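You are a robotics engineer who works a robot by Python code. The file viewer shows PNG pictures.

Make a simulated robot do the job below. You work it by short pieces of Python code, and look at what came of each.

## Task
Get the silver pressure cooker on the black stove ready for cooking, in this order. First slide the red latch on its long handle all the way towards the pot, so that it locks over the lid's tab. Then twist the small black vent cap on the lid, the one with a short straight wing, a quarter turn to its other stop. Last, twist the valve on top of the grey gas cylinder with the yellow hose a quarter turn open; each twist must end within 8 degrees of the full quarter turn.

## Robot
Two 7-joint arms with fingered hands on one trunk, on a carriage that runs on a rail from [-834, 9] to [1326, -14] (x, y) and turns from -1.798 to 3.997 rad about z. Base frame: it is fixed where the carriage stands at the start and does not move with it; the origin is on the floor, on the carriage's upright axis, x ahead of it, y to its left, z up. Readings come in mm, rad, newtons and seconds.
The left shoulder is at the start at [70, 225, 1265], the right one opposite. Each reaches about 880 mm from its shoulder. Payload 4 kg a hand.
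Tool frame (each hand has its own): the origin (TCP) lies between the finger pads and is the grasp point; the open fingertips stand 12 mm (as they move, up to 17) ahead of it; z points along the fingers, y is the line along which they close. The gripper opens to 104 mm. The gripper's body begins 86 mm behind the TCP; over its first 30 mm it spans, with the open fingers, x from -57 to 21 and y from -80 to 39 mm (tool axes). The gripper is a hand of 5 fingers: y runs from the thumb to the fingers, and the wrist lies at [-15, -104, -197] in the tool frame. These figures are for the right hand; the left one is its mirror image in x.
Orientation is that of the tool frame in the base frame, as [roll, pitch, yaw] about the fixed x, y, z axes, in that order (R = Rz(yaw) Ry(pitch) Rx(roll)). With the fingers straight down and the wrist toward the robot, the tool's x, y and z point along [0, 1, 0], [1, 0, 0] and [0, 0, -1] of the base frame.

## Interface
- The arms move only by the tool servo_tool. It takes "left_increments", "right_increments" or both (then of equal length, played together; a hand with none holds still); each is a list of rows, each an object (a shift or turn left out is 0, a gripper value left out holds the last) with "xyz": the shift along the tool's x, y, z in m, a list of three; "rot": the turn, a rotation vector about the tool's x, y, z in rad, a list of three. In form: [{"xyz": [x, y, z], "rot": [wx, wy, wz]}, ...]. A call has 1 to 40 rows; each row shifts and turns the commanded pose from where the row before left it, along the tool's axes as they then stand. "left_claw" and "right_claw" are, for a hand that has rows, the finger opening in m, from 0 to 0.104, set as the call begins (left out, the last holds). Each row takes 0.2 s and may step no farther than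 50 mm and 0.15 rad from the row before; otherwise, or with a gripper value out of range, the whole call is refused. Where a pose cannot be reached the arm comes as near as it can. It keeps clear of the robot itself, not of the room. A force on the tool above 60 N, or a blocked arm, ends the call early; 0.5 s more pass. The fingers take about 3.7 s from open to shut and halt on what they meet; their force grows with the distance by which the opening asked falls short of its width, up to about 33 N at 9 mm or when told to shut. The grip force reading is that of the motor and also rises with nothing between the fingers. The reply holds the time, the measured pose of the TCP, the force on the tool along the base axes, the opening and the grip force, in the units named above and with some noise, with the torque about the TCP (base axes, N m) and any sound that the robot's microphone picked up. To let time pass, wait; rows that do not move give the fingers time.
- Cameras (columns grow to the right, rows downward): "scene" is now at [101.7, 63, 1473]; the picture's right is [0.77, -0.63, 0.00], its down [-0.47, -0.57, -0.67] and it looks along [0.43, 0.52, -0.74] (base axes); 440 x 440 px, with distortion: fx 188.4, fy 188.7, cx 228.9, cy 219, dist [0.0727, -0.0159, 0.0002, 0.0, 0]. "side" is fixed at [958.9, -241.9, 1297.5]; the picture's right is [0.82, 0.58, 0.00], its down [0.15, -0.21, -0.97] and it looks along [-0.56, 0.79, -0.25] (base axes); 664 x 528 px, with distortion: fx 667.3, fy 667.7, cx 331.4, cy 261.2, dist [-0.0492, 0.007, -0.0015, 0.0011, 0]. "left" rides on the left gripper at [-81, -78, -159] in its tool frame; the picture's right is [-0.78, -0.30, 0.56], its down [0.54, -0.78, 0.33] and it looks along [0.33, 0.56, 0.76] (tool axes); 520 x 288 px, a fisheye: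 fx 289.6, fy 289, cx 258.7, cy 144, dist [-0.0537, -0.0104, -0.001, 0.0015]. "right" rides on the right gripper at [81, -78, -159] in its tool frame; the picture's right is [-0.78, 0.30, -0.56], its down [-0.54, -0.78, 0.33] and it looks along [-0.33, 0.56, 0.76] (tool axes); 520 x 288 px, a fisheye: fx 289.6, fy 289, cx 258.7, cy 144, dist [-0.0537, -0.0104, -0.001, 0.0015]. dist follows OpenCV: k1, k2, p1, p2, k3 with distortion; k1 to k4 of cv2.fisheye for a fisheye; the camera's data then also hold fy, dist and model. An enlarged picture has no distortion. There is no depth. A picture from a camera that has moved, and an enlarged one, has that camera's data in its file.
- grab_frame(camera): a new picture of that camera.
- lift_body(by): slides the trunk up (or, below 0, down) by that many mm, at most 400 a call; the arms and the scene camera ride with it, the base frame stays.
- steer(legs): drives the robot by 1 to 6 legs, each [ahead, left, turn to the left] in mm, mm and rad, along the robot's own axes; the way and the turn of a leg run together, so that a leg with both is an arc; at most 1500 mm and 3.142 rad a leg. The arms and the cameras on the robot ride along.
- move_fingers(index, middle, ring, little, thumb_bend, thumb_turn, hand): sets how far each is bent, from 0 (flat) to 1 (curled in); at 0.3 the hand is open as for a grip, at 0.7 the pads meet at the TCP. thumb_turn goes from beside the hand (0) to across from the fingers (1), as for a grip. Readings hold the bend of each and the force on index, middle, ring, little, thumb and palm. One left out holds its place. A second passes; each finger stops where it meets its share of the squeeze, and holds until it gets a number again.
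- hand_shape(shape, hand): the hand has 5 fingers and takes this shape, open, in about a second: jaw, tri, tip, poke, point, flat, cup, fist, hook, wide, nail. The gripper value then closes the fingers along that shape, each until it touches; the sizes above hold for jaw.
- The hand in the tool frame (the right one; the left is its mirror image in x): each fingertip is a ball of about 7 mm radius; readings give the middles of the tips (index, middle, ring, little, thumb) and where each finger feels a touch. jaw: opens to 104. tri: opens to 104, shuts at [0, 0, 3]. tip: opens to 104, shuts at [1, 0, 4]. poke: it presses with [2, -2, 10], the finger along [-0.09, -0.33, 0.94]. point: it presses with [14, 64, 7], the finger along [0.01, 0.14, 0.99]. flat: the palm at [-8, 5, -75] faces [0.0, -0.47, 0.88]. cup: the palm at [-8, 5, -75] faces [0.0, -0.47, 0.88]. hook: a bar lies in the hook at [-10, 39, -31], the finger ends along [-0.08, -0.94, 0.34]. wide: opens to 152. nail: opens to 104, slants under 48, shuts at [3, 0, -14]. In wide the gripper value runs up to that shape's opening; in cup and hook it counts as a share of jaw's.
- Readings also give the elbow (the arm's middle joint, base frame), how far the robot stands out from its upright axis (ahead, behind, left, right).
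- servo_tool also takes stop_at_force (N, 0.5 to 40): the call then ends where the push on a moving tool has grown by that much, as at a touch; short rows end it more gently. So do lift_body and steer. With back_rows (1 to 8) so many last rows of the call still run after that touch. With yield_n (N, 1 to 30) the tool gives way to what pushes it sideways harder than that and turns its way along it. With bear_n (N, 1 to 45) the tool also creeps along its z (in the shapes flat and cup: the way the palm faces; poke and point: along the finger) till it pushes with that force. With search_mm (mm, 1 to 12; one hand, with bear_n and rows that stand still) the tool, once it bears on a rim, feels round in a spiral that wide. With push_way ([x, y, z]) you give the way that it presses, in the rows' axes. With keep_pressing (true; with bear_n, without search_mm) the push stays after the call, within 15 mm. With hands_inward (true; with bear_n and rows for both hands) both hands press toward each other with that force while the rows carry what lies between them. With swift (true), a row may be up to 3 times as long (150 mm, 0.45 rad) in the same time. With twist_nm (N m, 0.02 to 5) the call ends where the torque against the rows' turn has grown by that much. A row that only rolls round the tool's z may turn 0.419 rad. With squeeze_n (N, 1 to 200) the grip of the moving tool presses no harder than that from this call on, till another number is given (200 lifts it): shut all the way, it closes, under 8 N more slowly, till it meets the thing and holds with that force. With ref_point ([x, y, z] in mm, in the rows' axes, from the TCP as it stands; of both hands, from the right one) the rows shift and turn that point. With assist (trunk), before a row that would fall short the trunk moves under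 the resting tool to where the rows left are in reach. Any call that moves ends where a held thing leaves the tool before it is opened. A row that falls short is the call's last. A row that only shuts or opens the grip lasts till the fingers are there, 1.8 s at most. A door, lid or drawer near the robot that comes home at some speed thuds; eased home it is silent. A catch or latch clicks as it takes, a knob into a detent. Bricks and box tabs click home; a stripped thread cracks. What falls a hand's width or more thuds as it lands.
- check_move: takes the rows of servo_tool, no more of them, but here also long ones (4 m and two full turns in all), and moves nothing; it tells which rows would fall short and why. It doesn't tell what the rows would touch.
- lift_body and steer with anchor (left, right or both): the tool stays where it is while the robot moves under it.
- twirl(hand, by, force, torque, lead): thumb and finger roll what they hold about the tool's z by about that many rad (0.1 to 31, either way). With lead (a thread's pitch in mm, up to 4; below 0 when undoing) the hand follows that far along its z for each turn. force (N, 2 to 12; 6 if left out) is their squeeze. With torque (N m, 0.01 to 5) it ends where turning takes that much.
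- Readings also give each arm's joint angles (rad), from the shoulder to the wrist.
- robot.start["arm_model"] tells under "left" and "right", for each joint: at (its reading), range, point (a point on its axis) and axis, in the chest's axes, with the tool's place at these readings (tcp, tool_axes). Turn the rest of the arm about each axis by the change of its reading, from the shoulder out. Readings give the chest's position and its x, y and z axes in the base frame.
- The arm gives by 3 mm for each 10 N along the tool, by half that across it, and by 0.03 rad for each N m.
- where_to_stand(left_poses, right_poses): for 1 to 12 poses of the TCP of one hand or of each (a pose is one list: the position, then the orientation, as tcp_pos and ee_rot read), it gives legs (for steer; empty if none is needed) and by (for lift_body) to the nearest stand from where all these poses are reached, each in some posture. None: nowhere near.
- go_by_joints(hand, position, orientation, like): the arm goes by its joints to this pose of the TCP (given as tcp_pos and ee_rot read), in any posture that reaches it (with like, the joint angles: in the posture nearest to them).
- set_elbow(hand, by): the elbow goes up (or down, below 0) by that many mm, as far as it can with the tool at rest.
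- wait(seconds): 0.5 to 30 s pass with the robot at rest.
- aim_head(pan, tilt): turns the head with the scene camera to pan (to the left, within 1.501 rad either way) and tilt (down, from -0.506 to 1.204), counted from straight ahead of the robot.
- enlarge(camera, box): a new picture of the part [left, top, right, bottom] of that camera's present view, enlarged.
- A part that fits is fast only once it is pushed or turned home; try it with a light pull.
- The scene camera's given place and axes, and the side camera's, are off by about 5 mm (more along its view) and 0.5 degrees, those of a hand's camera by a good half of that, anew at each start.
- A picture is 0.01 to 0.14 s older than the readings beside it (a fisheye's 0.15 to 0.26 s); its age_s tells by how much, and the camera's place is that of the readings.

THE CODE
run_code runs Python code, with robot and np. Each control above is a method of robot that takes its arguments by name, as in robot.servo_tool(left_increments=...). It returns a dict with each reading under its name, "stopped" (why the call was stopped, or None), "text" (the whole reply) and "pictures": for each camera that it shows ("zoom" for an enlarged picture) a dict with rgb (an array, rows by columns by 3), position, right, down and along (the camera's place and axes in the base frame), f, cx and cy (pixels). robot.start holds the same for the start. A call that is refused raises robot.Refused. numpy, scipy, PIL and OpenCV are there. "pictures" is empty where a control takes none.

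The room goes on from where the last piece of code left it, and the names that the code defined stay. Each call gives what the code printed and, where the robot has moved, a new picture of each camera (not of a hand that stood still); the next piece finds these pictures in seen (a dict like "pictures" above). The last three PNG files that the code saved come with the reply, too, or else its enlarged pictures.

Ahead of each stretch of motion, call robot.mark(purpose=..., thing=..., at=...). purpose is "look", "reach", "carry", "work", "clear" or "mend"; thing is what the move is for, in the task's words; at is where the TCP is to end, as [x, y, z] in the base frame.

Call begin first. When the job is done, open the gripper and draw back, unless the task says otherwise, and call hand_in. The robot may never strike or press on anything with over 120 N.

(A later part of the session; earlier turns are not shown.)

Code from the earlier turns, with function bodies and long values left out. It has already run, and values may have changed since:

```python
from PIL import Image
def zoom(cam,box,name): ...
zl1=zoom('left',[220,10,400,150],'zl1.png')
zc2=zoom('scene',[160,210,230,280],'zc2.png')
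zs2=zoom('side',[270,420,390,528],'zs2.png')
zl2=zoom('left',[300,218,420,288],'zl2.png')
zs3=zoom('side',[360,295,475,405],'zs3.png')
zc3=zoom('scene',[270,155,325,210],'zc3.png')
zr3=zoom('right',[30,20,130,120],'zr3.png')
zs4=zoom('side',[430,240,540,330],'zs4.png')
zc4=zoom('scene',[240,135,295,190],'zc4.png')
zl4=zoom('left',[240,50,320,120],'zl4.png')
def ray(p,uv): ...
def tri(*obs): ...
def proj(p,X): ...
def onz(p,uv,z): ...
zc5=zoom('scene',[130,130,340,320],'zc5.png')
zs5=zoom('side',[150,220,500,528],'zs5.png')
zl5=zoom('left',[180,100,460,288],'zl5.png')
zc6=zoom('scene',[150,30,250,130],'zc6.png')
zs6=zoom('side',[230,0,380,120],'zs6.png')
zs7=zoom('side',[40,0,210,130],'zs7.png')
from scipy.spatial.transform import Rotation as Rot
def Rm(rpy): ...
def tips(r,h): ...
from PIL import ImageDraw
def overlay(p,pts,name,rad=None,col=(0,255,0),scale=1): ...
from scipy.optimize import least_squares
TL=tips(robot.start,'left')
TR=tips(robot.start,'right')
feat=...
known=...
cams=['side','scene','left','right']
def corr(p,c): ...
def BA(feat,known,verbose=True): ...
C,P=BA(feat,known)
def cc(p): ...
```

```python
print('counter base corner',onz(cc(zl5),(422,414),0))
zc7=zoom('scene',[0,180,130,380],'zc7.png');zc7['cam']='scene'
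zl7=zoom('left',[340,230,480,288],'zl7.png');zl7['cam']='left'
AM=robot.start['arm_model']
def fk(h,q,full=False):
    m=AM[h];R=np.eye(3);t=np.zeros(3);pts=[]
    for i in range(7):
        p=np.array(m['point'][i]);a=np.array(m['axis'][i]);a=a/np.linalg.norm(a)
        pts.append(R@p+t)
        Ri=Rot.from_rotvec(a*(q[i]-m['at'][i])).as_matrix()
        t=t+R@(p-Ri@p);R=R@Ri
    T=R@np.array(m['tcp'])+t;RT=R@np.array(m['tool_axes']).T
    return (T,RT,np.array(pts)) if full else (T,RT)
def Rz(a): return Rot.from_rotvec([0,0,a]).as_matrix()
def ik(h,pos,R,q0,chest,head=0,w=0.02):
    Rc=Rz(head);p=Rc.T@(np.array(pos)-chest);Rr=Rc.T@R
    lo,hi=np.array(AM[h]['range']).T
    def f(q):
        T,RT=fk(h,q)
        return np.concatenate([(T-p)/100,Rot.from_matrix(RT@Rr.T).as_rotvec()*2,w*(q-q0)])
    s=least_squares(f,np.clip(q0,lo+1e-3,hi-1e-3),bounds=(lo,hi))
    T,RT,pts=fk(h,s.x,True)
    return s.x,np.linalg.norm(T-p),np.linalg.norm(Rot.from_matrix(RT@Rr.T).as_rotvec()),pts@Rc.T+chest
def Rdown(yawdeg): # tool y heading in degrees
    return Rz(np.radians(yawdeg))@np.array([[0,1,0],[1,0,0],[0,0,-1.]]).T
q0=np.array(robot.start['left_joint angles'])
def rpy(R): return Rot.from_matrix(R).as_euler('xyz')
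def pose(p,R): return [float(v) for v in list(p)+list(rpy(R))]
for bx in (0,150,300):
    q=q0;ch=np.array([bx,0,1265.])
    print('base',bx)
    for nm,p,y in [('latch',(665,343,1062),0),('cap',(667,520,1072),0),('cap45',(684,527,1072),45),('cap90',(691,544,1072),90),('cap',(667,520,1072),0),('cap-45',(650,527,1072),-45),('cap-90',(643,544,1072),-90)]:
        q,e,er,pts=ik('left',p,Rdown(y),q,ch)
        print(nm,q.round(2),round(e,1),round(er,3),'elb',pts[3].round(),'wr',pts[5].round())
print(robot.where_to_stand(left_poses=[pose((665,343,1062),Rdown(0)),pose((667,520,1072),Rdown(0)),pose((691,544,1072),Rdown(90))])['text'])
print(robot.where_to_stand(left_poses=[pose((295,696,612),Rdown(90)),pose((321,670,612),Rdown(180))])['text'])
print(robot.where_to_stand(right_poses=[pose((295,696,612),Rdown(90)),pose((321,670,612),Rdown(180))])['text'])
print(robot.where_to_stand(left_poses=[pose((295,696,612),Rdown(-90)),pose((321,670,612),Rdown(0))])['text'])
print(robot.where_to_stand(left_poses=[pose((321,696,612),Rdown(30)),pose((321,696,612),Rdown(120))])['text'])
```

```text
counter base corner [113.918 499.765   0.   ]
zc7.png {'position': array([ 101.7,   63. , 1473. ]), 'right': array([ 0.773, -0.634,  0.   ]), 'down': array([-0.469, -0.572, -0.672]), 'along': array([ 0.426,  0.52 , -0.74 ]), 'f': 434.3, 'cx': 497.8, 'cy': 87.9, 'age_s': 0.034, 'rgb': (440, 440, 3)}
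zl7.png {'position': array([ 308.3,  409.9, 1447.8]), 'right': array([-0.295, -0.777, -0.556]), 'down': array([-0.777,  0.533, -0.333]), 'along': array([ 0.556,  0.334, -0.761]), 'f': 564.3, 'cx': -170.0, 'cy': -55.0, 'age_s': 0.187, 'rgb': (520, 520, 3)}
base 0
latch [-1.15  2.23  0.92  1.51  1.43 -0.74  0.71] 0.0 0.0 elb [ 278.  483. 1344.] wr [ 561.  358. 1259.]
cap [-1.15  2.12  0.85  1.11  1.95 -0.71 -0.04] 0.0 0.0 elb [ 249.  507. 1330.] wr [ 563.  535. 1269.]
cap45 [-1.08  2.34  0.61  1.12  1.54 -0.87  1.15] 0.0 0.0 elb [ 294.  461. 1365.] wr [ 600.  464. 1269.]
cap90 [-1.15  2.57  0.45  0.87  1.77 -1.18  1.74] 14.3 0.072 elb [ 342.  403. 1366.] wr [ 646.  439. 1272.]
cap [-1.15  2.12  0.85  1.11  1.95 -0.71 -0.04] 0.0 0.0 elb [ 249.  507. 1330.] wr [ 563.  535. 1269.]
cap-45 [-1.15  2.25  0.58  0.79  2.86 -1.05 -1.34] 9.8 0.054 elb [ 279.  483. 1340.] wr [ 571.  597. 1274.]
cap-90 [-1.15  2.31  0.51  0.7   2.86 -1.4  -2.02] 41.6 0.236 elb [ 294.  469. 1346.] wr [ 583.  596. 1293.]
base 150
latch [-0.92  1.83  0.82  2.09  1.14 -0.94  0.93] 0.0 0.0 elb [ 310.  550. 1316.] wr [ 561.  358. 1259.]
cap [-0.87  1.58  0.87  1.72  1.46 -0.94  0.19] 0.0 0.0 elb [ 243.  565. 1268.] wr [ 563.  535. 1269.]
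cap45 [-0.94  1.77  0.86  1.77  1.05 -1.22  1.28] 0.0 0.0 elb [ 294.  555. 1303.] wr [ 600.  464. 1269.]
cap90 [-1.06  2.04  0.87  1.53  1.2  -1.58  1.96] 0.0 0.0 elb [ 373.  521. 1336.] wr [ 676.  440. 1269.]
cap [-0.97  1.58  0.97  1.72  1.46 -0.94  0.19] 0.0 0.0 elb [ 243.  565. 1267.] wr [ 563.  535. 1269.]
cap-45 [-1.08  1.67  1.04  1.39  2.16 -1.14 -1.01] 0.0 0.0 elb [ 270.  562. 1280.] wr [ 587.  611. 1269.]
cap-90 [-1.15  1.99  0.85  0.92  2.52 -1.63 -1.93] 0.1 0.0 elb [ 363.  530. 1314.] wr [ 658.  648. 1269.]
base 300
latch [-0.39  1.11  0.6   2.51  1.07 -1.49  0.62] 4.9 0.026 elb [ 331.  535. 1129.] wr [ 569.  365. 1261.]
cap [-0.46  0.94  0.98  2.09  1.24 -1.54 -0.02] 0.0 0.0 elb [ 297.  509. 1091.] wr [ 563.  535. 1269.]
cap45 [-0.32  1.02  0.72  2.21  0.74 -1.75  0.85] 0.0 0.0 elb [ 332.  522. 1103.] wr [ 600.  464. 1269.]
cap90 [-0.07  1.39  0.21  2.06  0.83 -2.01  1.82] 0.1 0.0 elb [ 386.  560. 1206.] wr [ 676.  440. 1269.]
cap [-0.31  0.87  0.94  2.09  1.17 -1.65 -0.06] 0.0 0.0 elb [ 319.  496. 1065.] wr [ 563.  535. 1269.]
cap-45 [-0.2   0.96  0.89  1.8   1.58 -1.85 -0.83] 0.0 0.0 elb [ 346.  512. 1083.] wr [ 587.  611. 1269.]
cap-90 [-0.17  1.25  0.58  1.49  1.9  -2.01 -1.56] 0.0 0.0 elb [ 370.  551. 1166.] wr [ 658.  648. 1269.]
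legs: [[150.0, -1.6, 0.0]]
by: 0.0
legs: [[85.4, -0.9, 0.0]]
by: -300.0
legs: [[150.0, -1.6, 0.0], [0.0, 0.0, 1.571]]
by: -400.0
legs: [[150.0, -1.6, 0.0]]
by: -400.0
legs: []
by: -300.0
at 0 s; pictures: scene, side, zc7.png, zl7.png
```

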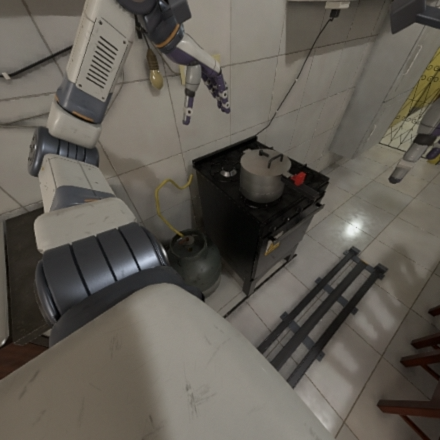

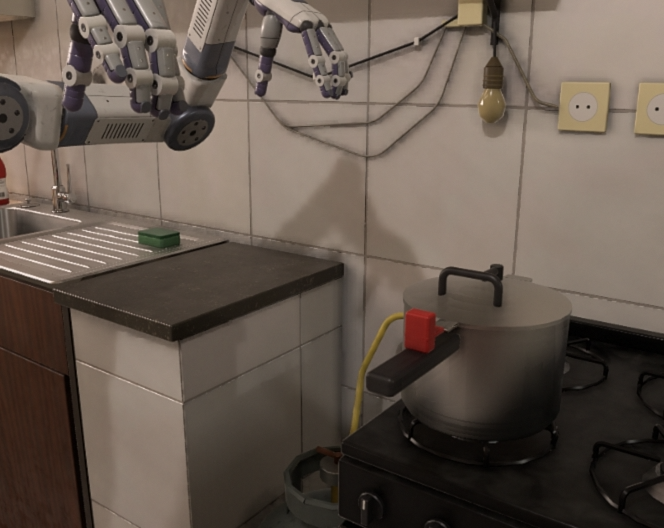

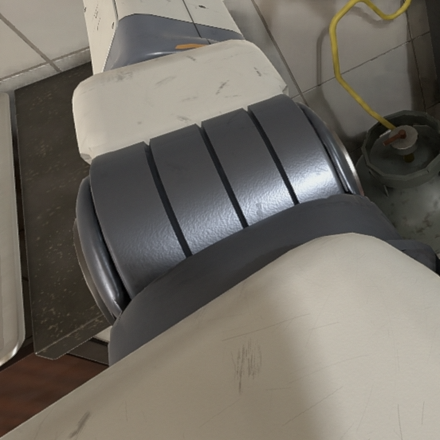

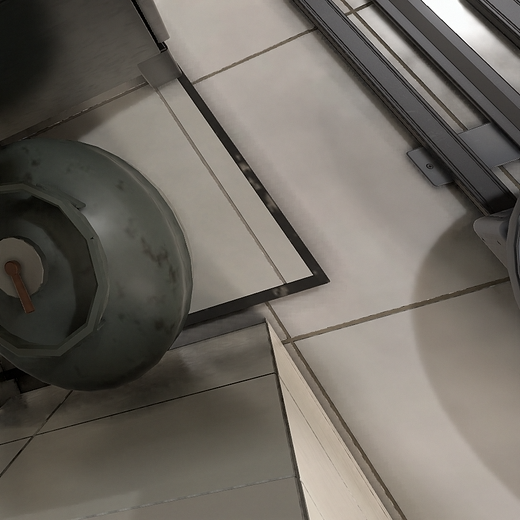

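```python
for bx in (150,200):
  for dz in (-100,-200,-300):
    q=np.array([-1.06,2.04,0.87,1.53,1.2,-1.58,1.96]);ch=np.array([bx,0,1265.+dz])
    print('base',bx,dz)
    for nm,p,y in [('a',(500,600,1150+dz),90),('b',(320,680,1050+dz),90),('c',(295,696,750),90),('v0',(295,696,612),90),('v45',(303,678,612),135),('v90',(321,670,612),180)]:
        q,e,er,pts=ik('left',p,Rdown(y),q,ch)
        print(nm,q.round(2),round(e,1),round(er,3),'elb',pts[3].round(),'wr',pts[5].round())
def rows_from(path,p0,R0):
    rows=[];p=np.array(p0,float);R=R0
    for pn,Rn in path:
        pn=np.array(pn,float)
        rows.append({'xyz':[float(v) for v in R.T@(pn-p)/1000],'rot':[float(v) for v in Rot.from_matrix(R.T@Rn).as_rotvec()]})
        p,R=pn,Rn
    return rows
r=robot.check_move(left_increments=rows_from([((515,320,1150),Rdown(0)),((515,320,1060),Rdown(0)),((515,360,1060),Rdown(0)),((515,360,1130),Rdown(0)),((517,520,1130),Rdown(0)),((517,520,1072),Rdown(0)),((534,527,1072),Rdown(45)),((541,544,1072),Rdown(92))],robot.start['left_tcp_pos'],Rm(robot.start['left_ee_rot'])))
print(r['text'],r.keys())
```

```text
base 150 -100
a [ 0.2   2.29 -0.52  2.01  1.48 -1.22  1.88] 0.0 0.0 elb [ 194.  486. 1382.] wr [ 485.  496. 1247.]
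b [ 0.48  2.41 -1.35  2.11  1.07 -0.7   1.93] 0.0 0.0 elb [ 113.  467. 1380.] wr [ 305.  576. 1147.]
c [ 0.62  1.92 -1.8   1.85  0.43 -0.68  2.49] 0.0 0.0 elb [ 159.  551. 1242.] wr [280. 592. 947.]
v0 [ 0.47  1.5  -1.89  1.48  0.22 -0.63  2.89] 0.0 0.0 elb [ 233.  563. 1125.] wr [280. 592. 809.]
v45 [ 0.56  1.43 -1.77  1.39  1.07 -0.91  2.77] 0.0 0.0 elb [ 252.  559. 1107.] wr [366. 594. 809.]
v90 [ 0.55  1.31 -1.61  1.03  1.7  -1.18  2.84] 0.0 0.0 elb [ 276.  548. 1072.] wr [425. 655. 809.]
base 150 -200
a [ 0.2   2.29 -0.52  2.01  1.48 -1.22  1.88] 0.0 0.0 elb [ 194.  486. 1282.] wr [ 485.  496. 1147.]
b [ 0.48  2.41 -1.35  2.11  1.07 -0.7   1.93] 0.0 0.0 elb [ 113.  467. 1280.] wr [ 305.  576. 1047.]
c [ 0.62  2.19 -1.63  2.    0.7  -0.69  2.16] 0.0 0.0 elb [ 114.  514. 1210.] wr [280. 592. 947.]
v0 [ 0.66  1.81 -1.9   1.76  0.36 -0.68  2.59] 0.0 0.0 elb [ 176.  560. 1111.] wr [280. 592. 809.]
v45 [ 0.77  1.71 -1.79  1.67  1.06 -1.09  2.68] 0.0 0.0 elb [ 198.  564. 1081.] wr [366. 594. 809.]
v90 [ 0.84  1.57 -1.73  1.35  1.63 -1.33  2.91] 0.0 0.0 elb [ 233.  565. 1049.] wr [425. 655. 809.]
base 150 -300
a [ 0.2   2.29 -0.52  2.01  1.48 -1.22  1.88] 0.0 0.0 elb [ 194.  486. 1182.] wr [ 485.  496. 1047.]
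b [ 0.48  2.41 -1.35  2.11  1.07 -0.7   1.93] 0.0 0.0 elb [ 113.  467. 1180.] wr [305. 576. 947.]
c [ 0.49  2.43 -1.43  2.07  1.07 -0.62  1.88] 0.0 0.0 elb [ 106.  461. 1183.] wr [280. 592. 947.]
v0 [ 0.68  2.09 -1.73  1.95  0.6  -0.71  2.25] 0.0 0.0 elb [ 121.  530. 1081.] wr [280. 592. 809.]
v45 [ 0.76  1.94 -1.57  1.86  1.13 -1.24  2.54] 0.0 0.0 elb [ 148.  549. 1040.] wr [366. 594. 809.]
v90 [ 0.84  1.77 -1.51  1.54  1.59 -1.55  2.91] 0.0 0.0 elb [184. 562. 999.] wr [425. 655. 809.]
base 200 -100
a [-1.15  1.25  1.53  2.13  0.95 -2.01  1.54] 1.6 0.012 elb [ 190.  554. 1128.] wr [ 483.  497. 1246.]
b [-1.15  0.62  1.47  2.14  0.77 -1.59  1.08] 0.0 0.0 elb [  29.  440. 1056.] wr [ 305.  576. 1147.]
c [-0.95  0.46  0.99  1.86  0.4  -1.14  1.08] 0.0 0.0 elb [ 34. 390. 983.] wr [280. 592. 947.]
v0 [-0.72  0.4   0.77  1.5   0.18 -0.86  1.1 ] 0.0 0.0 elb [ 78. 370. 924.] wr [280. 592. 809.]
v45 [-0.4   0.35  0.82  1.45 -0.12 -1.44  1.62] 0.0 0.0 elb [160. 356. 871.] wr [366. 594. 809.]
v90 [-0.07  0.44  0.93  1.13 -0.24 -1.8   2.1 ] 0.0 0.0 elb [262. 385. 864.] wr [425. 655. 809.]
base 200 -200
a [-1.15  1.25  1.53  2.13  0.95 -2.01  1.54] 1.6 0.012 elb [ 190.  554. 1028.] wr [ 483.  497. 1146.]
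b [-1.15  0.62  1.47  2.14  0.77 -1.59  1.08] 0.0 0.0 elb [ 29. 440. 956.] wr [ 305.  576. 1047.]
c [-1.09  0.51  1.22  2.02  0.6  -1.33  1.06] 0.0 0.0 elb [ 19. 407. 925.] wr [280. 592. 947.]
v0 [-0.89  0.44  0.92  1.78  0.34 -1.07  1.09] 0.0 0.0 elb [ 43. 383. 866.] wr [280. 592. 809.]
v45 [-0.56  0.45  0.88  1.73  0.05 -1.7   1.63] 0.0 0.0 elb [122. 386. 803.] wr [366. 594. 809.]
v90 [ 0.06  0.37  1.14  1.43 -0.55 -2.01  1.78] 0.0 0.0 elb [297. 366. 756.] wr [425. 655. 809.]
base 200 -300
a [-1.15  1.25  1.53  2.13  0.95 -2.01  1.54] 1.6 0.012 elb [190. 554. 928.] wr [ 483.  497. 1046.]
b [-1.15  0.62  1.47  2.14  0.77 -1.59  1.08] 0.0 0.0 elb [ 29. 440. 856.] wr [305. 576. 947.]
c [-1.15  0.58  1.51  2.09  0.79 -1.54  0.99] 0.0 0.0 elb [ 21. 428. 853.] wr [280. 592. 947.]
v0 [-1.01  0.48  1.13  1.97  0.51 -1.27  1.04] 0.0 0.0 elb [ 26. 397. 801.] wr [280. 592. 809.]
v45 [-0.71  0.58  1.01  1.92  0.25 -1.92  1.65] 0.0 0.0 elb [100. 426. 749.] wr [366. 594. 809.]
v90 [-1.01  1.03  0.89  1.63  1.04 -2.01  2.74] 0.0 0.0 elb [139. 524. 867.] wr [425. 655. 809.]
every row is in reach
left fingertips at the last pose, as now bent (base frame): [[546.0, 602.0, 1069.0], [529.0, 603.0, 1068.0], [512.0, 603.0, 1072.0], [497.0, 600.0, 1091.0], [543.0, 485.0, 1070.0]] dict_keys(['stopped', 'text', 'every row is in reach', 'left fingertips at the last pose, as now bent (base frame)', 'pictures'])
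at 0 s; pictures: scene, side
```

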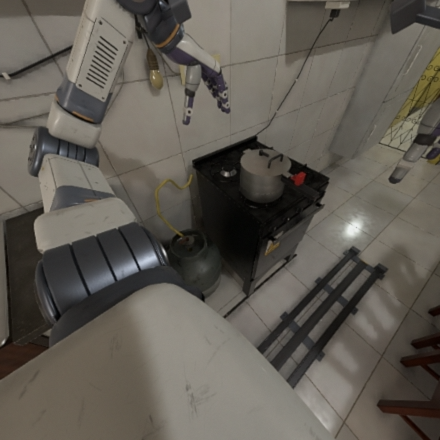

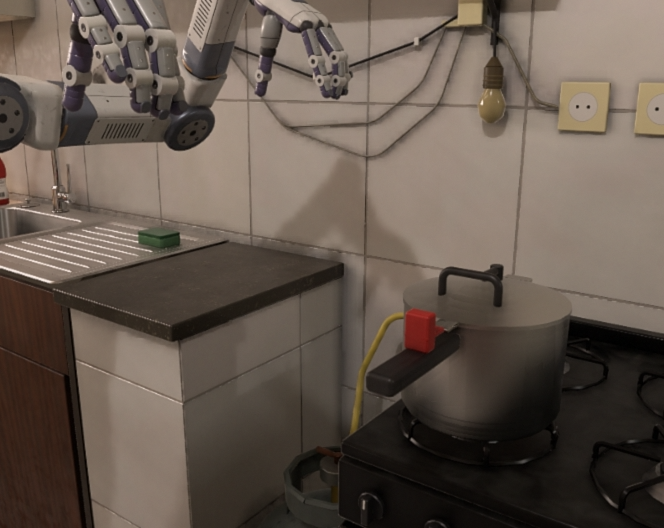

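```python
def show(r,h='left'):
    print('stopped:',r['stopped'])
    for l in r['text'].split('\n'):
        if not l.startswith('right_') and not l.startswith('chest axes') and not l.startswith('stands'): print(l)
robot.mark(purpose='reach',thing='red latch on the pressure cooker handle',at=[664.5,318,1060])
r=robot.steer(legs=[[150.0,-1.6,0.0]]);print(r['stopped'])
r=robot.hand_shape(shape='tip',hand='left');show(r)
last=r
```

```text
None
stopped: None
time_s: 3.0
left_tcp_pos: [536.2, 489.5, 1289.2]
left_ee_rot: [3.142, 0.001, 1.572]
left_contact_force: [-1.0, 0.3, 0.4]
left_torque: [0.0, -0.02, -0.01]
left_width: 97.9
left_finger_force: 0.1
left_shape: tip
left_bend: [0.31, 0.92, 0.93, 0.92, 0.3, 0.97]
left_finger forces: [0.0, 0.1, 0.0, 0.1, 0.0, 0.1]
left_fingertips: [[0.0, 57.7, 2.0], [9.3, -3.1, -45.2], [25.5, -6.6, -51.9], [36.8, -9.3, -55.7], [-0.1, -58.0, 2.1]]
left_joint angles: [-0.185, 1.471, 1.037, 1.904, 1.573, -1.785, 0.253]
left_elbow: [224.1, 564.0, 1248.3]
trunk travel left (down, up): [-760.0, 180.0]
robot x, y, heading: [147.4, 0.2, -0.002]
chest position: [149.5, -0.5, 1265.1]
head pan, tilt: [0.885, 0.834]
at 3 s; pictures: scene, right, left, side
```

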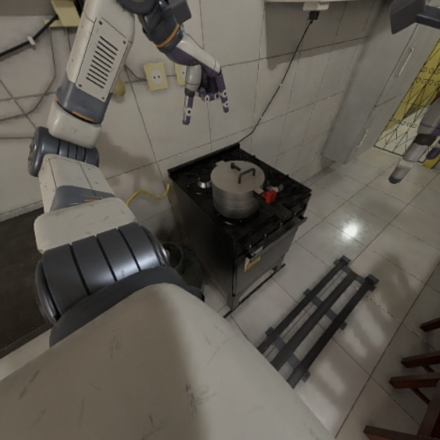

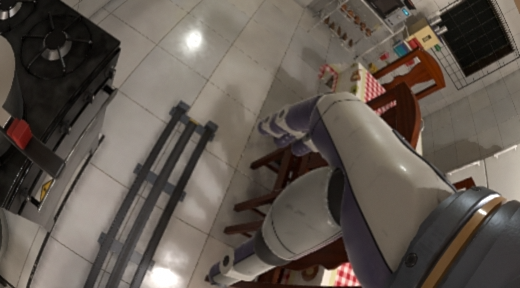

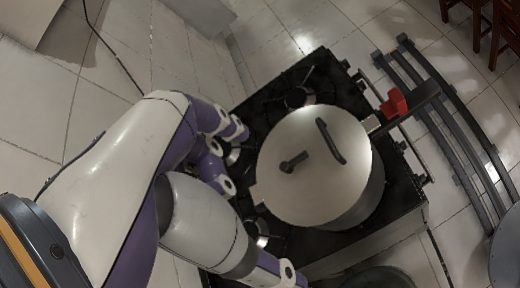

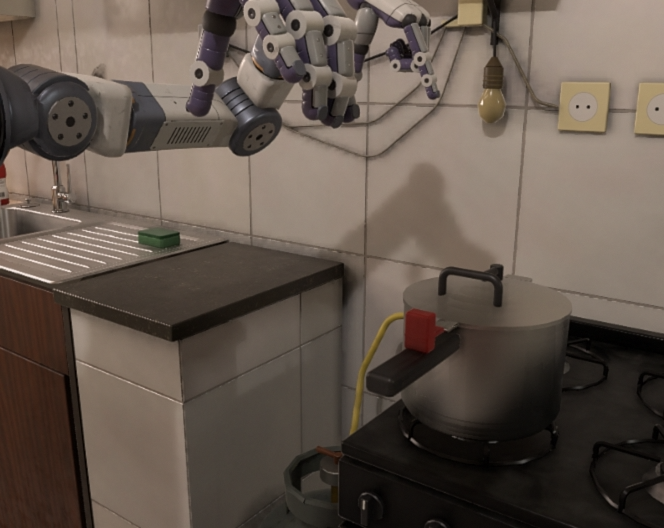

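```python
def zoom(cam,box,name):
    r=robot.enlarge(camera=cam,box=[int(round(b)) for b in box])
    p=r['pictures']['zoom'];p['cam']=cam
    Image.fromarray(p['rgb']).save(name)
    return p
for uv in [(276,86),(311,64),(417,86),(381,108)]: print('latch top corner',onz(cc(zs3),uv,1071))
for uv in [(287,263),(325,237),(357,258),(321,287)]: print('latch top corner R',onz(cc(zr3),uv,1070))
al1=zoom('left',[350,65,445,150],'al1.png')
al2=zoom('left',[265,105,355,190],'al2.png')
ac1=zoom('scene',[208,150,298,230],'ac1.png')
pts=[P[k] for k in ('cap','wing','f1','f2','latch','hend','tab','tabc','tongue')]
overlay(cc(al1),pts,'al1.png',scale=1.5);overlay(cc(al2),pts,'al2.png',scale=1.5);overlay(cc(ac1),pts,'ac1.png',scale=2)
```

```text
latch top corner [ 651.865  335.384 1071.   ]
latch top corner [ 651.014  352.826 1071.   ]
latch top corner [ 676.768  353.095 1071.   ]
latch top corner [ 676.913  335.869 1071.   ]
latch top corner R [ 652.848  352.434 1070.   ]
latch top corner R [ 677.772  351.475 1070.   ]
latch top corner R [ 677.701  335.064 1070.   ]
latch top corner R [ 651.567  335.12  1070.   ]
at 6 s; pictures: al1.png, al2.png, ac1.png
```

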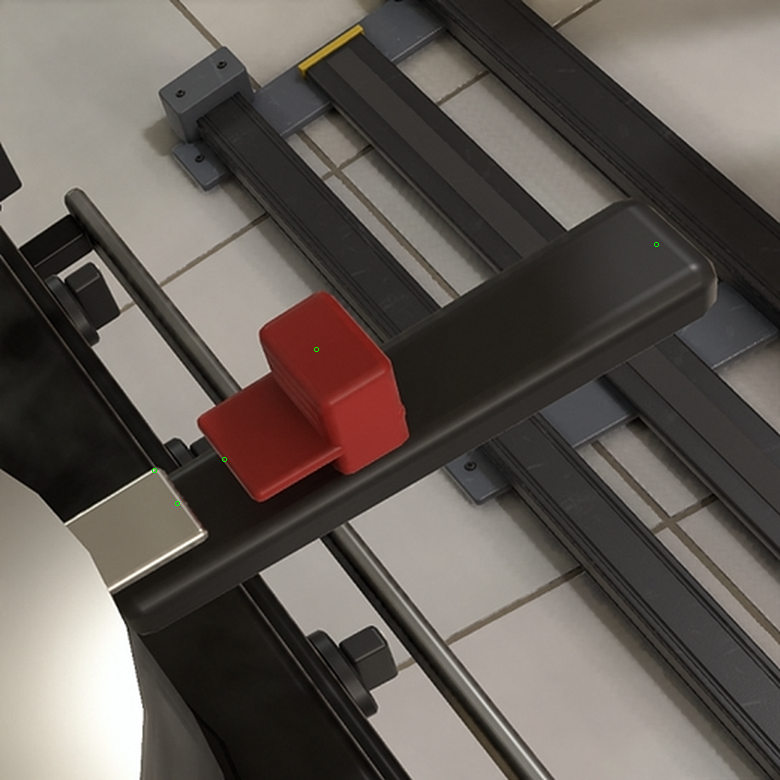

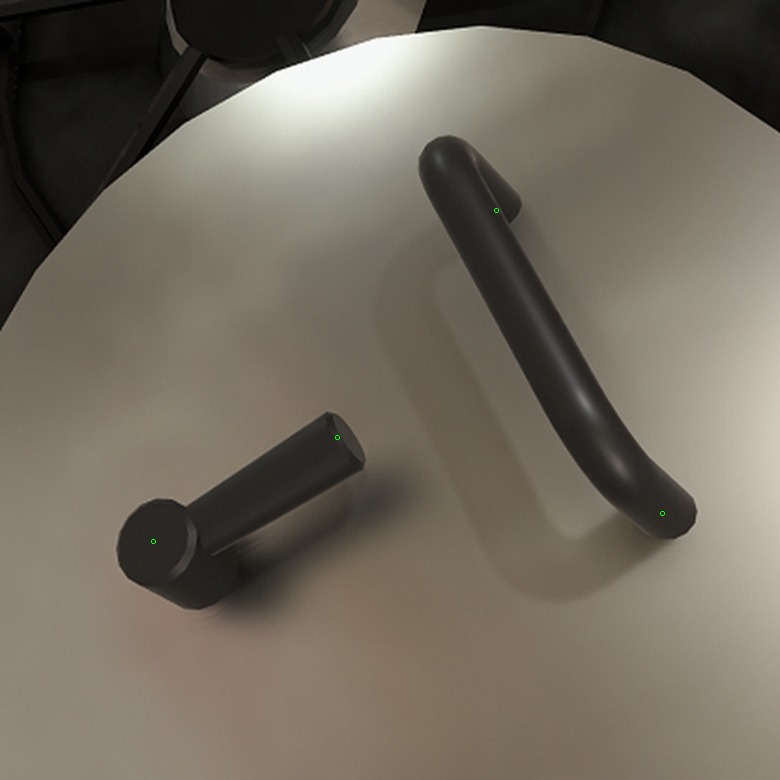

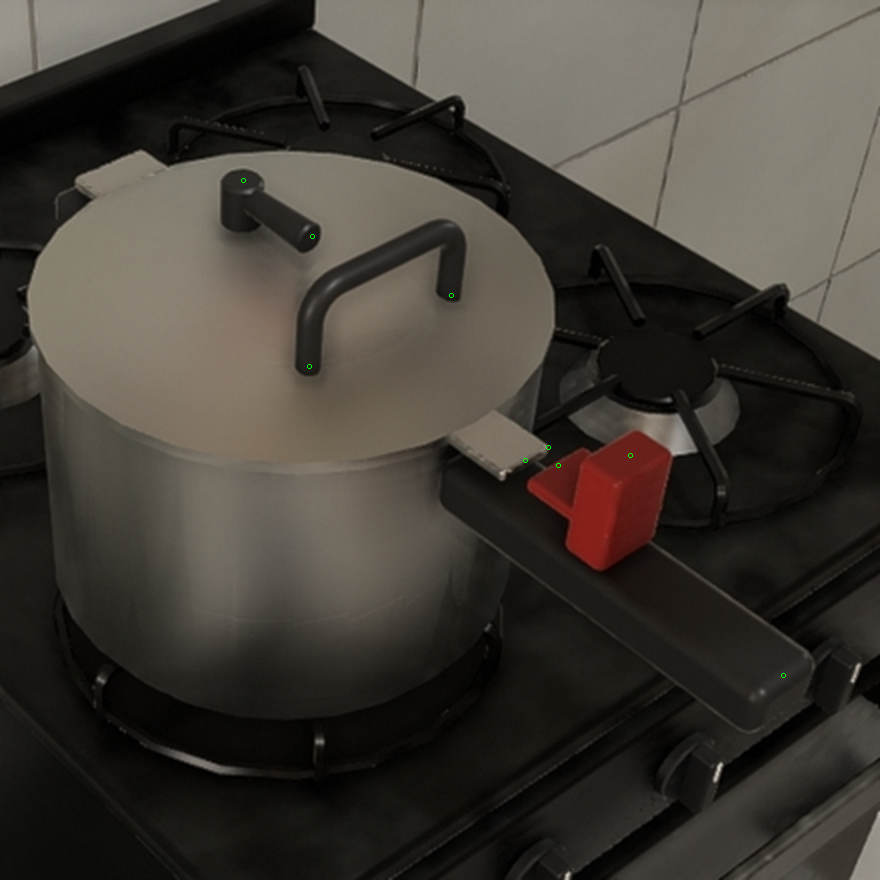

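```python
from scipy.spatial.transform import Slerp
from math import comb
def cur(h='left'): return np.array(last[h+'_tcp_pos'],float),Rm(last[h+'_ee_rot'])
def bez(ctrl,n,R0,R1,rspan=(0,1)):
    ctrl=np.array(ctrl,float);k=len(ctrl)-1
    t=np.linspace(0,1,600)
    B=sum(comb(k,i)*((1-t)**(k-i)*t**i)[:,None]*ctrl[i] for i in range(k+1))
    s=np.r_[0,np.cumsum(np.linalg.norm(np.diff(B,axis=0),axis=1))];s/=s[-1]
    sl=Slerp([0,1],Rot.from_matrix([R0,R1]));out=[]
    for i in range(1,n+1):
        u=i/n;e=0.5-0.5*np.cos(np.pi*u)
        ur=np.clip((u-rspan[0])/(rspan[1]-rspan[0]),0,1);er=0.5-0.5*np.cos(np.pi*ur)
        out.append((np.array([np.interp(e,s,B[:,j]) for j in range(3)]),sl(er).as_matrix()))
    return out
p0,R0=cur()
goal=np.array([664.3,318,1062])
path=bez([p0,(620,370,1230),(664.3,305,1150),goal],18,R0,Rdown(-0.7))
print(np.array([p for p,_ in path]).round())
rows=rows_from(path,p0,R0)
ck=robot.check_move(left_increments=rows);print(ck['text'])
if 'every row is in reach' in ck['text']:
    robot.mark(purpose='reach',thing='red latch on the pressure cooker handle',at=goal.tolist())
    last=robot.servo_tool(left_increments=rows,left_claw=0.0,squeeze_n=8);show(last)
    bs1=zoom('side',[350,250,500,400],'bs1.png')
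    bl1=zoom('left',[190,130,330,260],'bl1.png')
```

```text
[[ 538.  488. 1288.]
 [ 542.  482. 1285.]
 [ 548.  473. 1280.]
 [ 557.  460. 1274.]
 [ 567.  445. 1265.]
 [ 580.  428. 1253.]
 [ 593.  409. 1240.]
 [ 606.  390. 1224.]
 [ 619.  371. 1206.]
 [ 632.  354. 1186.]
 [ 642.  339. 1165.]
 [ 651.  328. 1143.]
 [ 657.  321. 1121.]
 [ 661.  317. 1101.]
 [ 663.  316. 1084.]
 [ 664.  317. 1072.]
 [ 664.  318. 1065.]
 [ 664.  318. 1062.]]
every row is in reach
left fingertips at the last pose, as now bent (base frame): [[721.0, 317.0, 1060.0], [661.0, 327.0, 1109.0], [657.0, 343.0, 1118.0], [656.0, 355.0, 1124.0], [603.0, 319.0, 1060.0]]
stopped: None
time_s: 11.8
left_tcp_pos: [663.8, 317.1, 1061.4]
left_ee_rot: [-3.139, -0.002, 1.561]
left_contact_force: [0.5, -0.6, 0.2]
left_torque: [-0.02, 0.02, -0.01]
left_width: 0.0
left_finger_force: 2.7
left_shape: tip
left_bend: [0.7, 0.94, 0.96, 0.97, 0.7, 1.0]
left_finger forces: [0.1, 0.0, 0.0, 0.0, 0.0, 0.1]
left_fingertips: [[-1.1, 3.2, 3.6], [9.5, -2.9, -48.8], [24.4, -6.7, -57.3], [36.0, -8.0, -63.4], [-0.1, -9.0, 3.1]]
left_joint angles: [-0.792, 1.946, 0.642, 2.122, 1.126, -0.874, 1.054]
left_elbow: [329.6, 531.7, 1348.6]
left joints allow a turn about the tool's z of: [3.491, -2.269]
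trunk travel left (down, up): [-760.0, 180.0]
robot x, y, heading: [147.4, 0.2, -0.002]
chest position: [149.3, -0.6, 1264.9]
head pan, tilt: [0.885, 0.834]
at 12 s; pictures: scene, left, side, bs1.png, bl1.png
```

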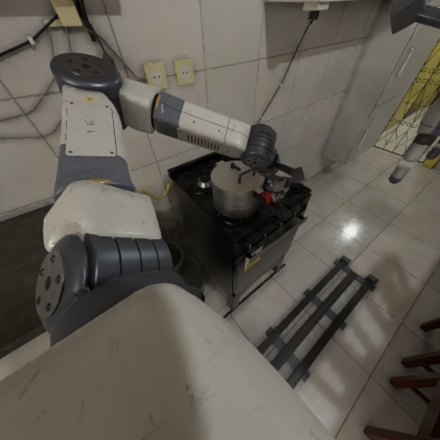

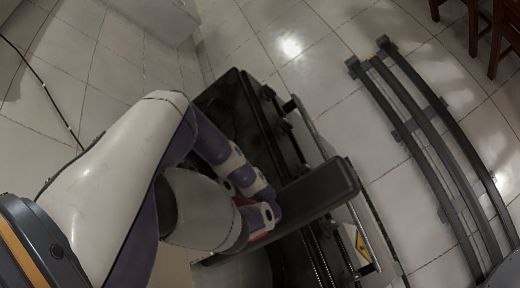

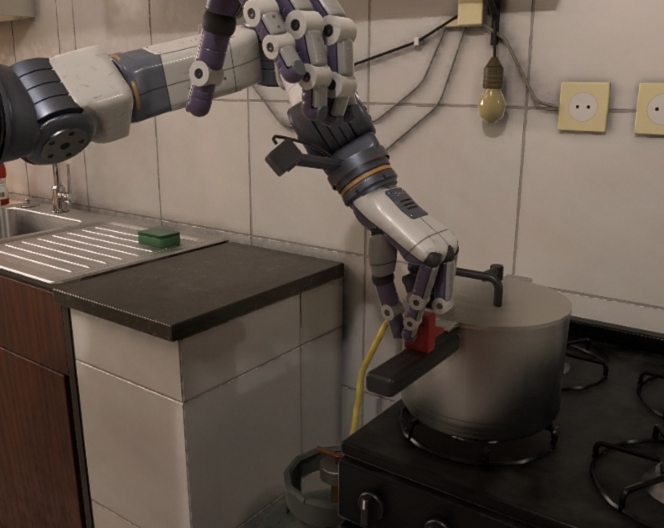

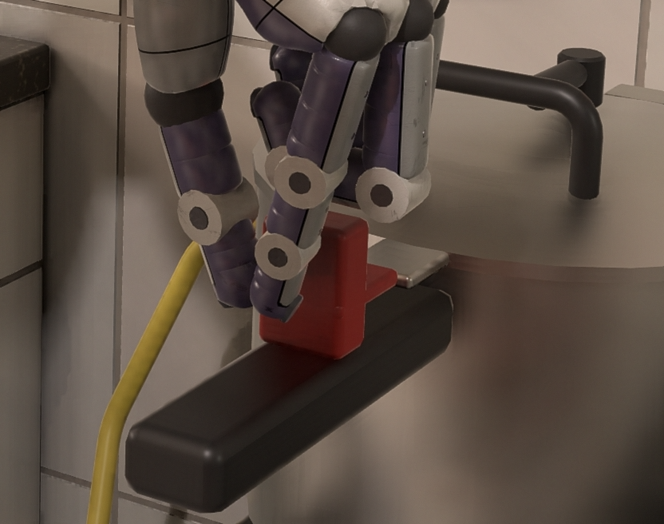

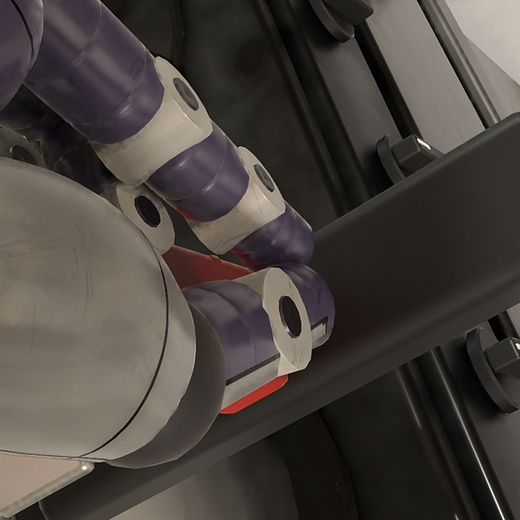

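```python
p0,R0=cur()
ys=list(np.arange(320,344.1,3))+list(np.arange(345.3,366,1.3))
path=[(np.array([min(p0[0]+(y-p0[1])*0.35,666.6)+(y-327)*0.012,y,1061.4]),R0) for y in ys]
robot.mark(purpose='work',thing='red latch on the pressure cooker handle',at=[667,358,1061])
last=robot.servo_tool(left_increments=rows_from(path,p0,R0),stop_at_force=7);show(last)
bs2=zoom('side',[350,250,500,400],'bs2.png')
bl2=zoom('left',[190,150,330,280],'bl2.png')
bc2=zoom('scene',[240,170,295,225],'bc2.png')
```

```text
stopped: None
time_s: 17.4
left_tcp_pos: [665.7, 363.4, 1063.0]
left_ee_rot: [-3.14, -0.002, 1.563]
left_contact_force: [-2.1, -4.1, -0.1]
left_torque: [0.04, 0.01, 0.04]
left_width: 0.0
left_finger_force: 8.5
left_shape: tip
left_bend: [0.71, 0.99, 1.0, 1.0, 0.67, 1.0]
left_finger forces: [0.0, 0.0, 0.0, 0.0, 0.1, 0.0]
left_fingertips: [[-2.8, -1.1, 3.0], [8.6, -2.8, -56.3], [25.4, -4.9, -62.7], [36.4, -6.1, -69.1], [-3.4, -10.8, 2.7]]
left_joint angles: [-0.73, 1.834, 0.595, 2.049, 1.197, -0.86, 0.848]
left_elbow: [298.7, 548.6, 1326.2]
left joints allow a turn about the tool's z of: [3.316, -2.443]
trunk travel left (down, up): [-760.0, 180.0]
robot x, y, heading: [147.4, 0.2, -0.002]
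chest position: [149.8, -2.2, 1265.6]
head pan, tilt: [0.885, 0.834]
at 17 s; pictures: scene, left, side, bs2.png, bl2.png, bc2.png
```

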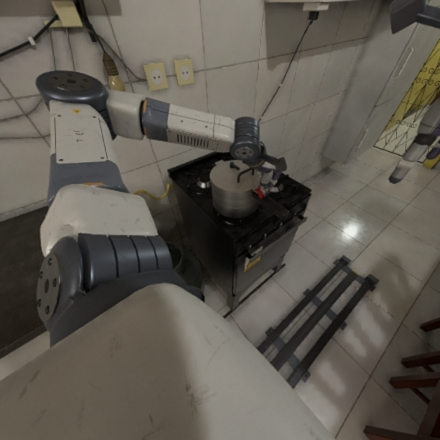

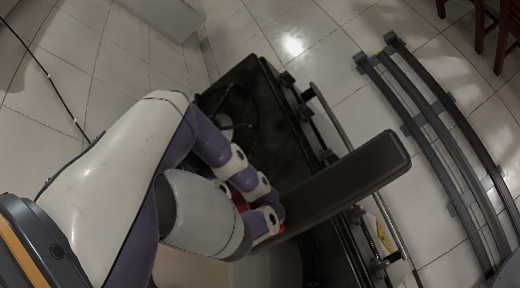

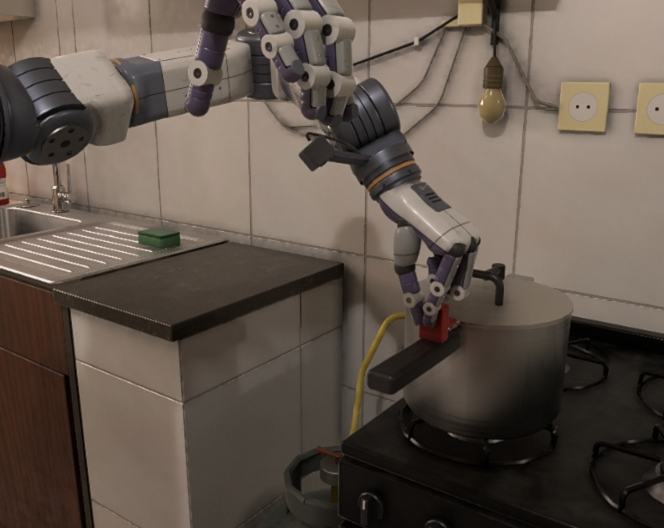

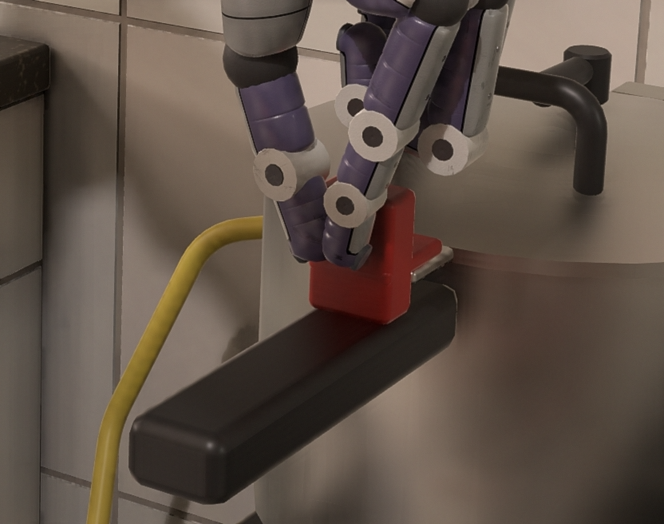

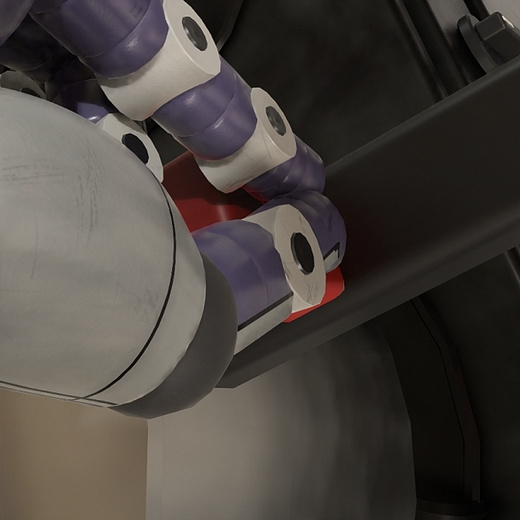

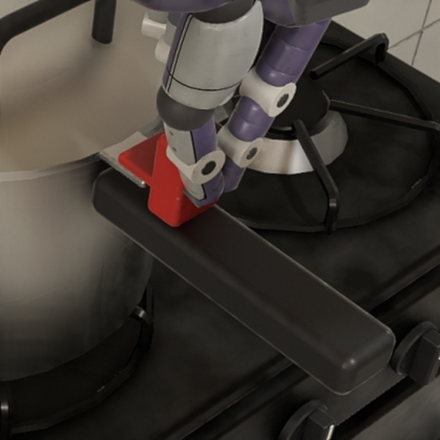

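```python
a=onz(cc(bs1),(342,358),1032);b=onz(cc(bs2),(391-4.5,322+6),1032);print(a,b,b-a)
bs3=zoom('side',[400,290,480,360],'bs3.png')
br3=zoom('right',[0,95,60,165],'br3.png')
bc3=zoom('scene',[245,180,281,212],'bc3.png')
```

```text
[ 677.176  338.997 1032.   ] [ 677.409  367.951 1032.   ] [ 0.233 28.954  0.   ]
at 17 s; pictures: bs3.png, br3.png, bc3.png
```

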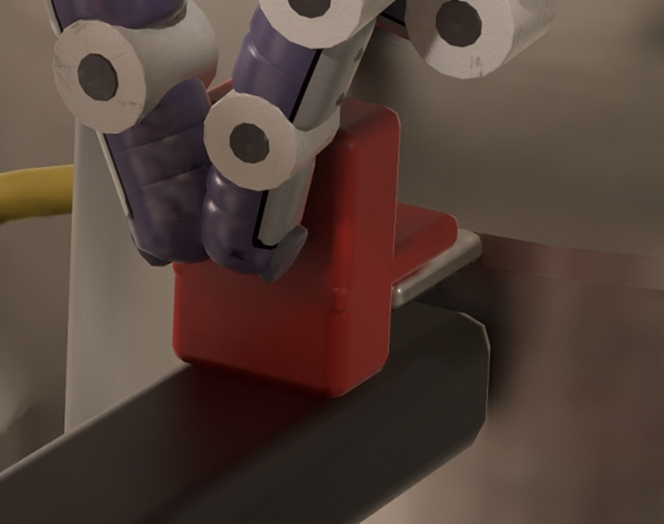

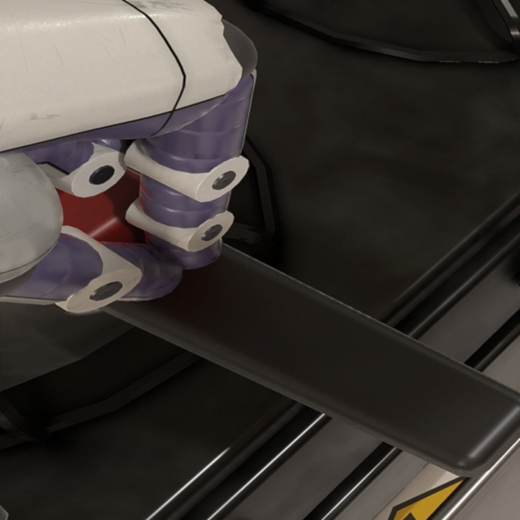

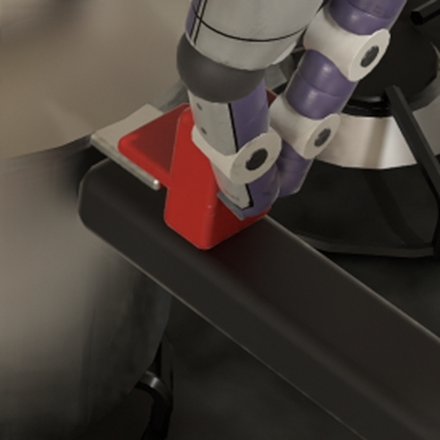

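```python
p0,R0=cur()
path=[(p0+np.array(d,float),R0) for d in [(0,-1.5,0),(0,-3.5,0),(0,-6,0),(0,-9,1),(0,-12,6),(0,-13,16),(0,-12,28)]]
robot.mark(purpose='clear',thing='red latch on the pressure cooker handle',at=path[-1][0].tolist())
last=robot.servo_tool(left_increments=rows_from(path,p0,R0));print(last['stopped'],last['left_tcp_pos'],last['left_contact_force'])
p0,R0=cur()
goal=np.array([667,543.6,1104])
path=bez([p0,(667,375,1145),(667,540,1150),goal],11,R0,Rdown(-0.7))
print(np.array([p for p,_ in path]).round())
robot.mark(purpose='reach',thing='black vent cap on the lid',at=[667,543.6,1072])
last=robot.servo_tool(left_increments=rows_from(path,p0,R0),left_claw=0.036);show(last)
cs1=zoom('side',[350,240,590,430],'cs1.png')
cl1=zoom('left',[235,150,365,270],'cl1.png')
cl2=zoom('left',[400,60,520,200],'cl2.png')
```

```text
None [666.0, 353.6, 1089.8] [1.1, -0.2, -0.1]
[[ 666.  355. 1094.]
 [ 666.  363. 1104.]
 [ 666.  379. 1116.]
 [ 667.  403. 1126.]
 [ 667.  432. 1132.]
 [ 667.  463. 1135.]
 [ 667.  492. 1134.]
 [ 667.  518. 1128.]
 [ 667.  535. 1119.]
 [ 667.  543. 1108.]
 [ 667.  544. 1104.]]
stopped: None
time_s: 21.9
left_tcp_pos: [668.0, 542.5, 1104.2]
left_ee_rot: [-3.139, 0.0, 1.55]
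left_contact_force: [-0.7, -0.7, -0.4]
left_torque: [0.0, 0.02, -0.03]
left_width: 35.9
left_finger_force: 0.0
left_shape: tip
left_bend: [0.53, 0.93, 0.95, 0.96, 0.55, 1.0]
left_finger forces: [0.0, 0.0, 0.0, 0.0, 0.1, 0.1]
left_fingertips: [[-0.2, 27.0, 4.8], [8.7, -3.5, -47.2], [24.9, -7.3, -55.4], [35.5, -8.3, -61.7], [0.7, -26.2, 3.1]]
left_joint angles: [-0.532, 1.599, 0.613, 1.623, 1.566, -1.005, 0.059]
left_elbow: [243.9, 562.0, 1275.5]
left joints allow a turn about the tool's z of: [1.745, -3.142]
trunk travel left (down, up): [-760.0, 180.0]
robot x, y, heading: [147.4, 0.2, -0.002]
chest position: [150.7, -1.4, 1265.2]
head pan, tilt: [0.885, 0.834]
at 22 s; pictures: scene, left, side, cs1.png, cl1.png, cl2.png
```

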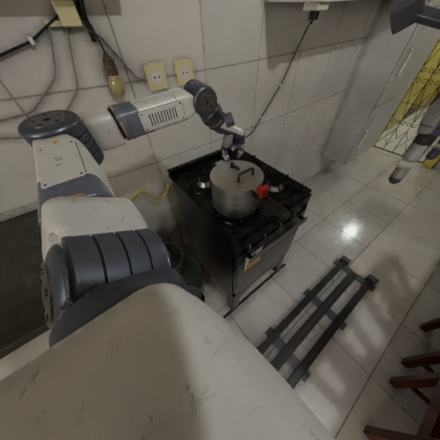

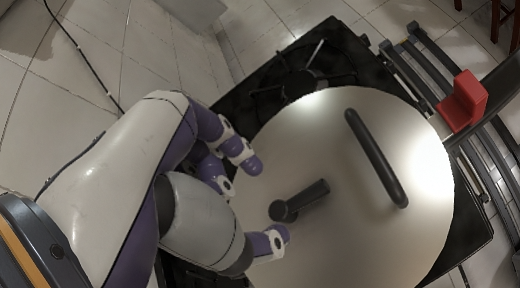

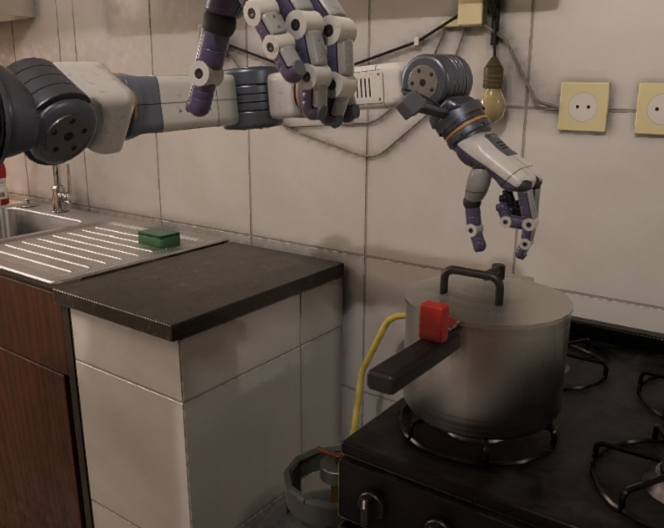

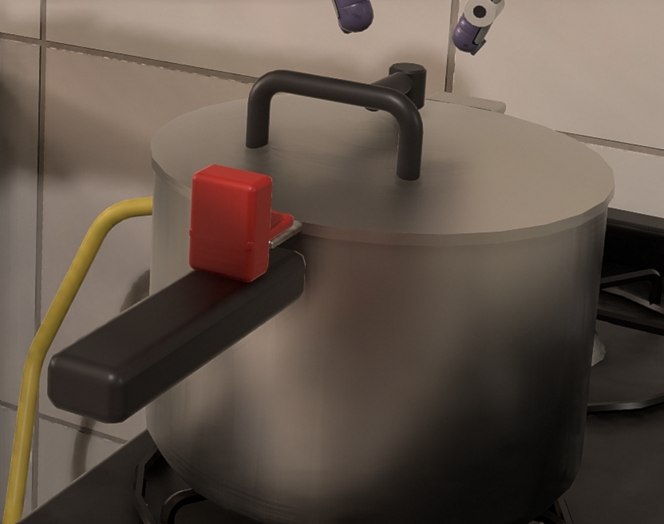

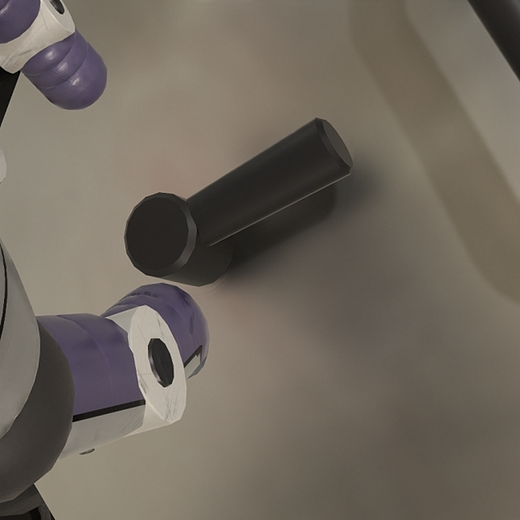

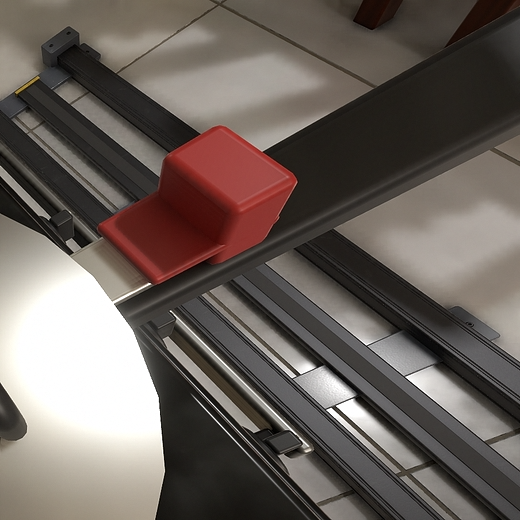

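```python
cs3=zoom('side',[360,295,475,405],'cs3.png')
cs4=zoom('side',[430,240,540,330],'cs4.png')
cc1=zoom('scene',[208,150,298,230],'cc1.png')
Image.fromarray(cc1['rgb']).resize((880,880),Image.LANCZOS).save('cc1.png')
print(onz(cc(cl1),(157,233),1078),onz(cc(cl1),(336,146),1071.5))
print(tri((cc(cl1),(157,233)),(cc(cs1),(407.5,67.5))))
T=tips(last,'left');print(proj(cc(cl1),T[0]),proj(cc(cl1),T[4]))
```

```text
[ 664.28   546.501 1078.   ] [ 663.374  506.625 1071.5  ]
(array([ 666.011,  547.815, 1077.183]), array([1.45, 1.45]))
[70.338 70.869] [147.576 320.764]
at 22 s; pictures: cs3.png, cs4.png, cc1.png
```

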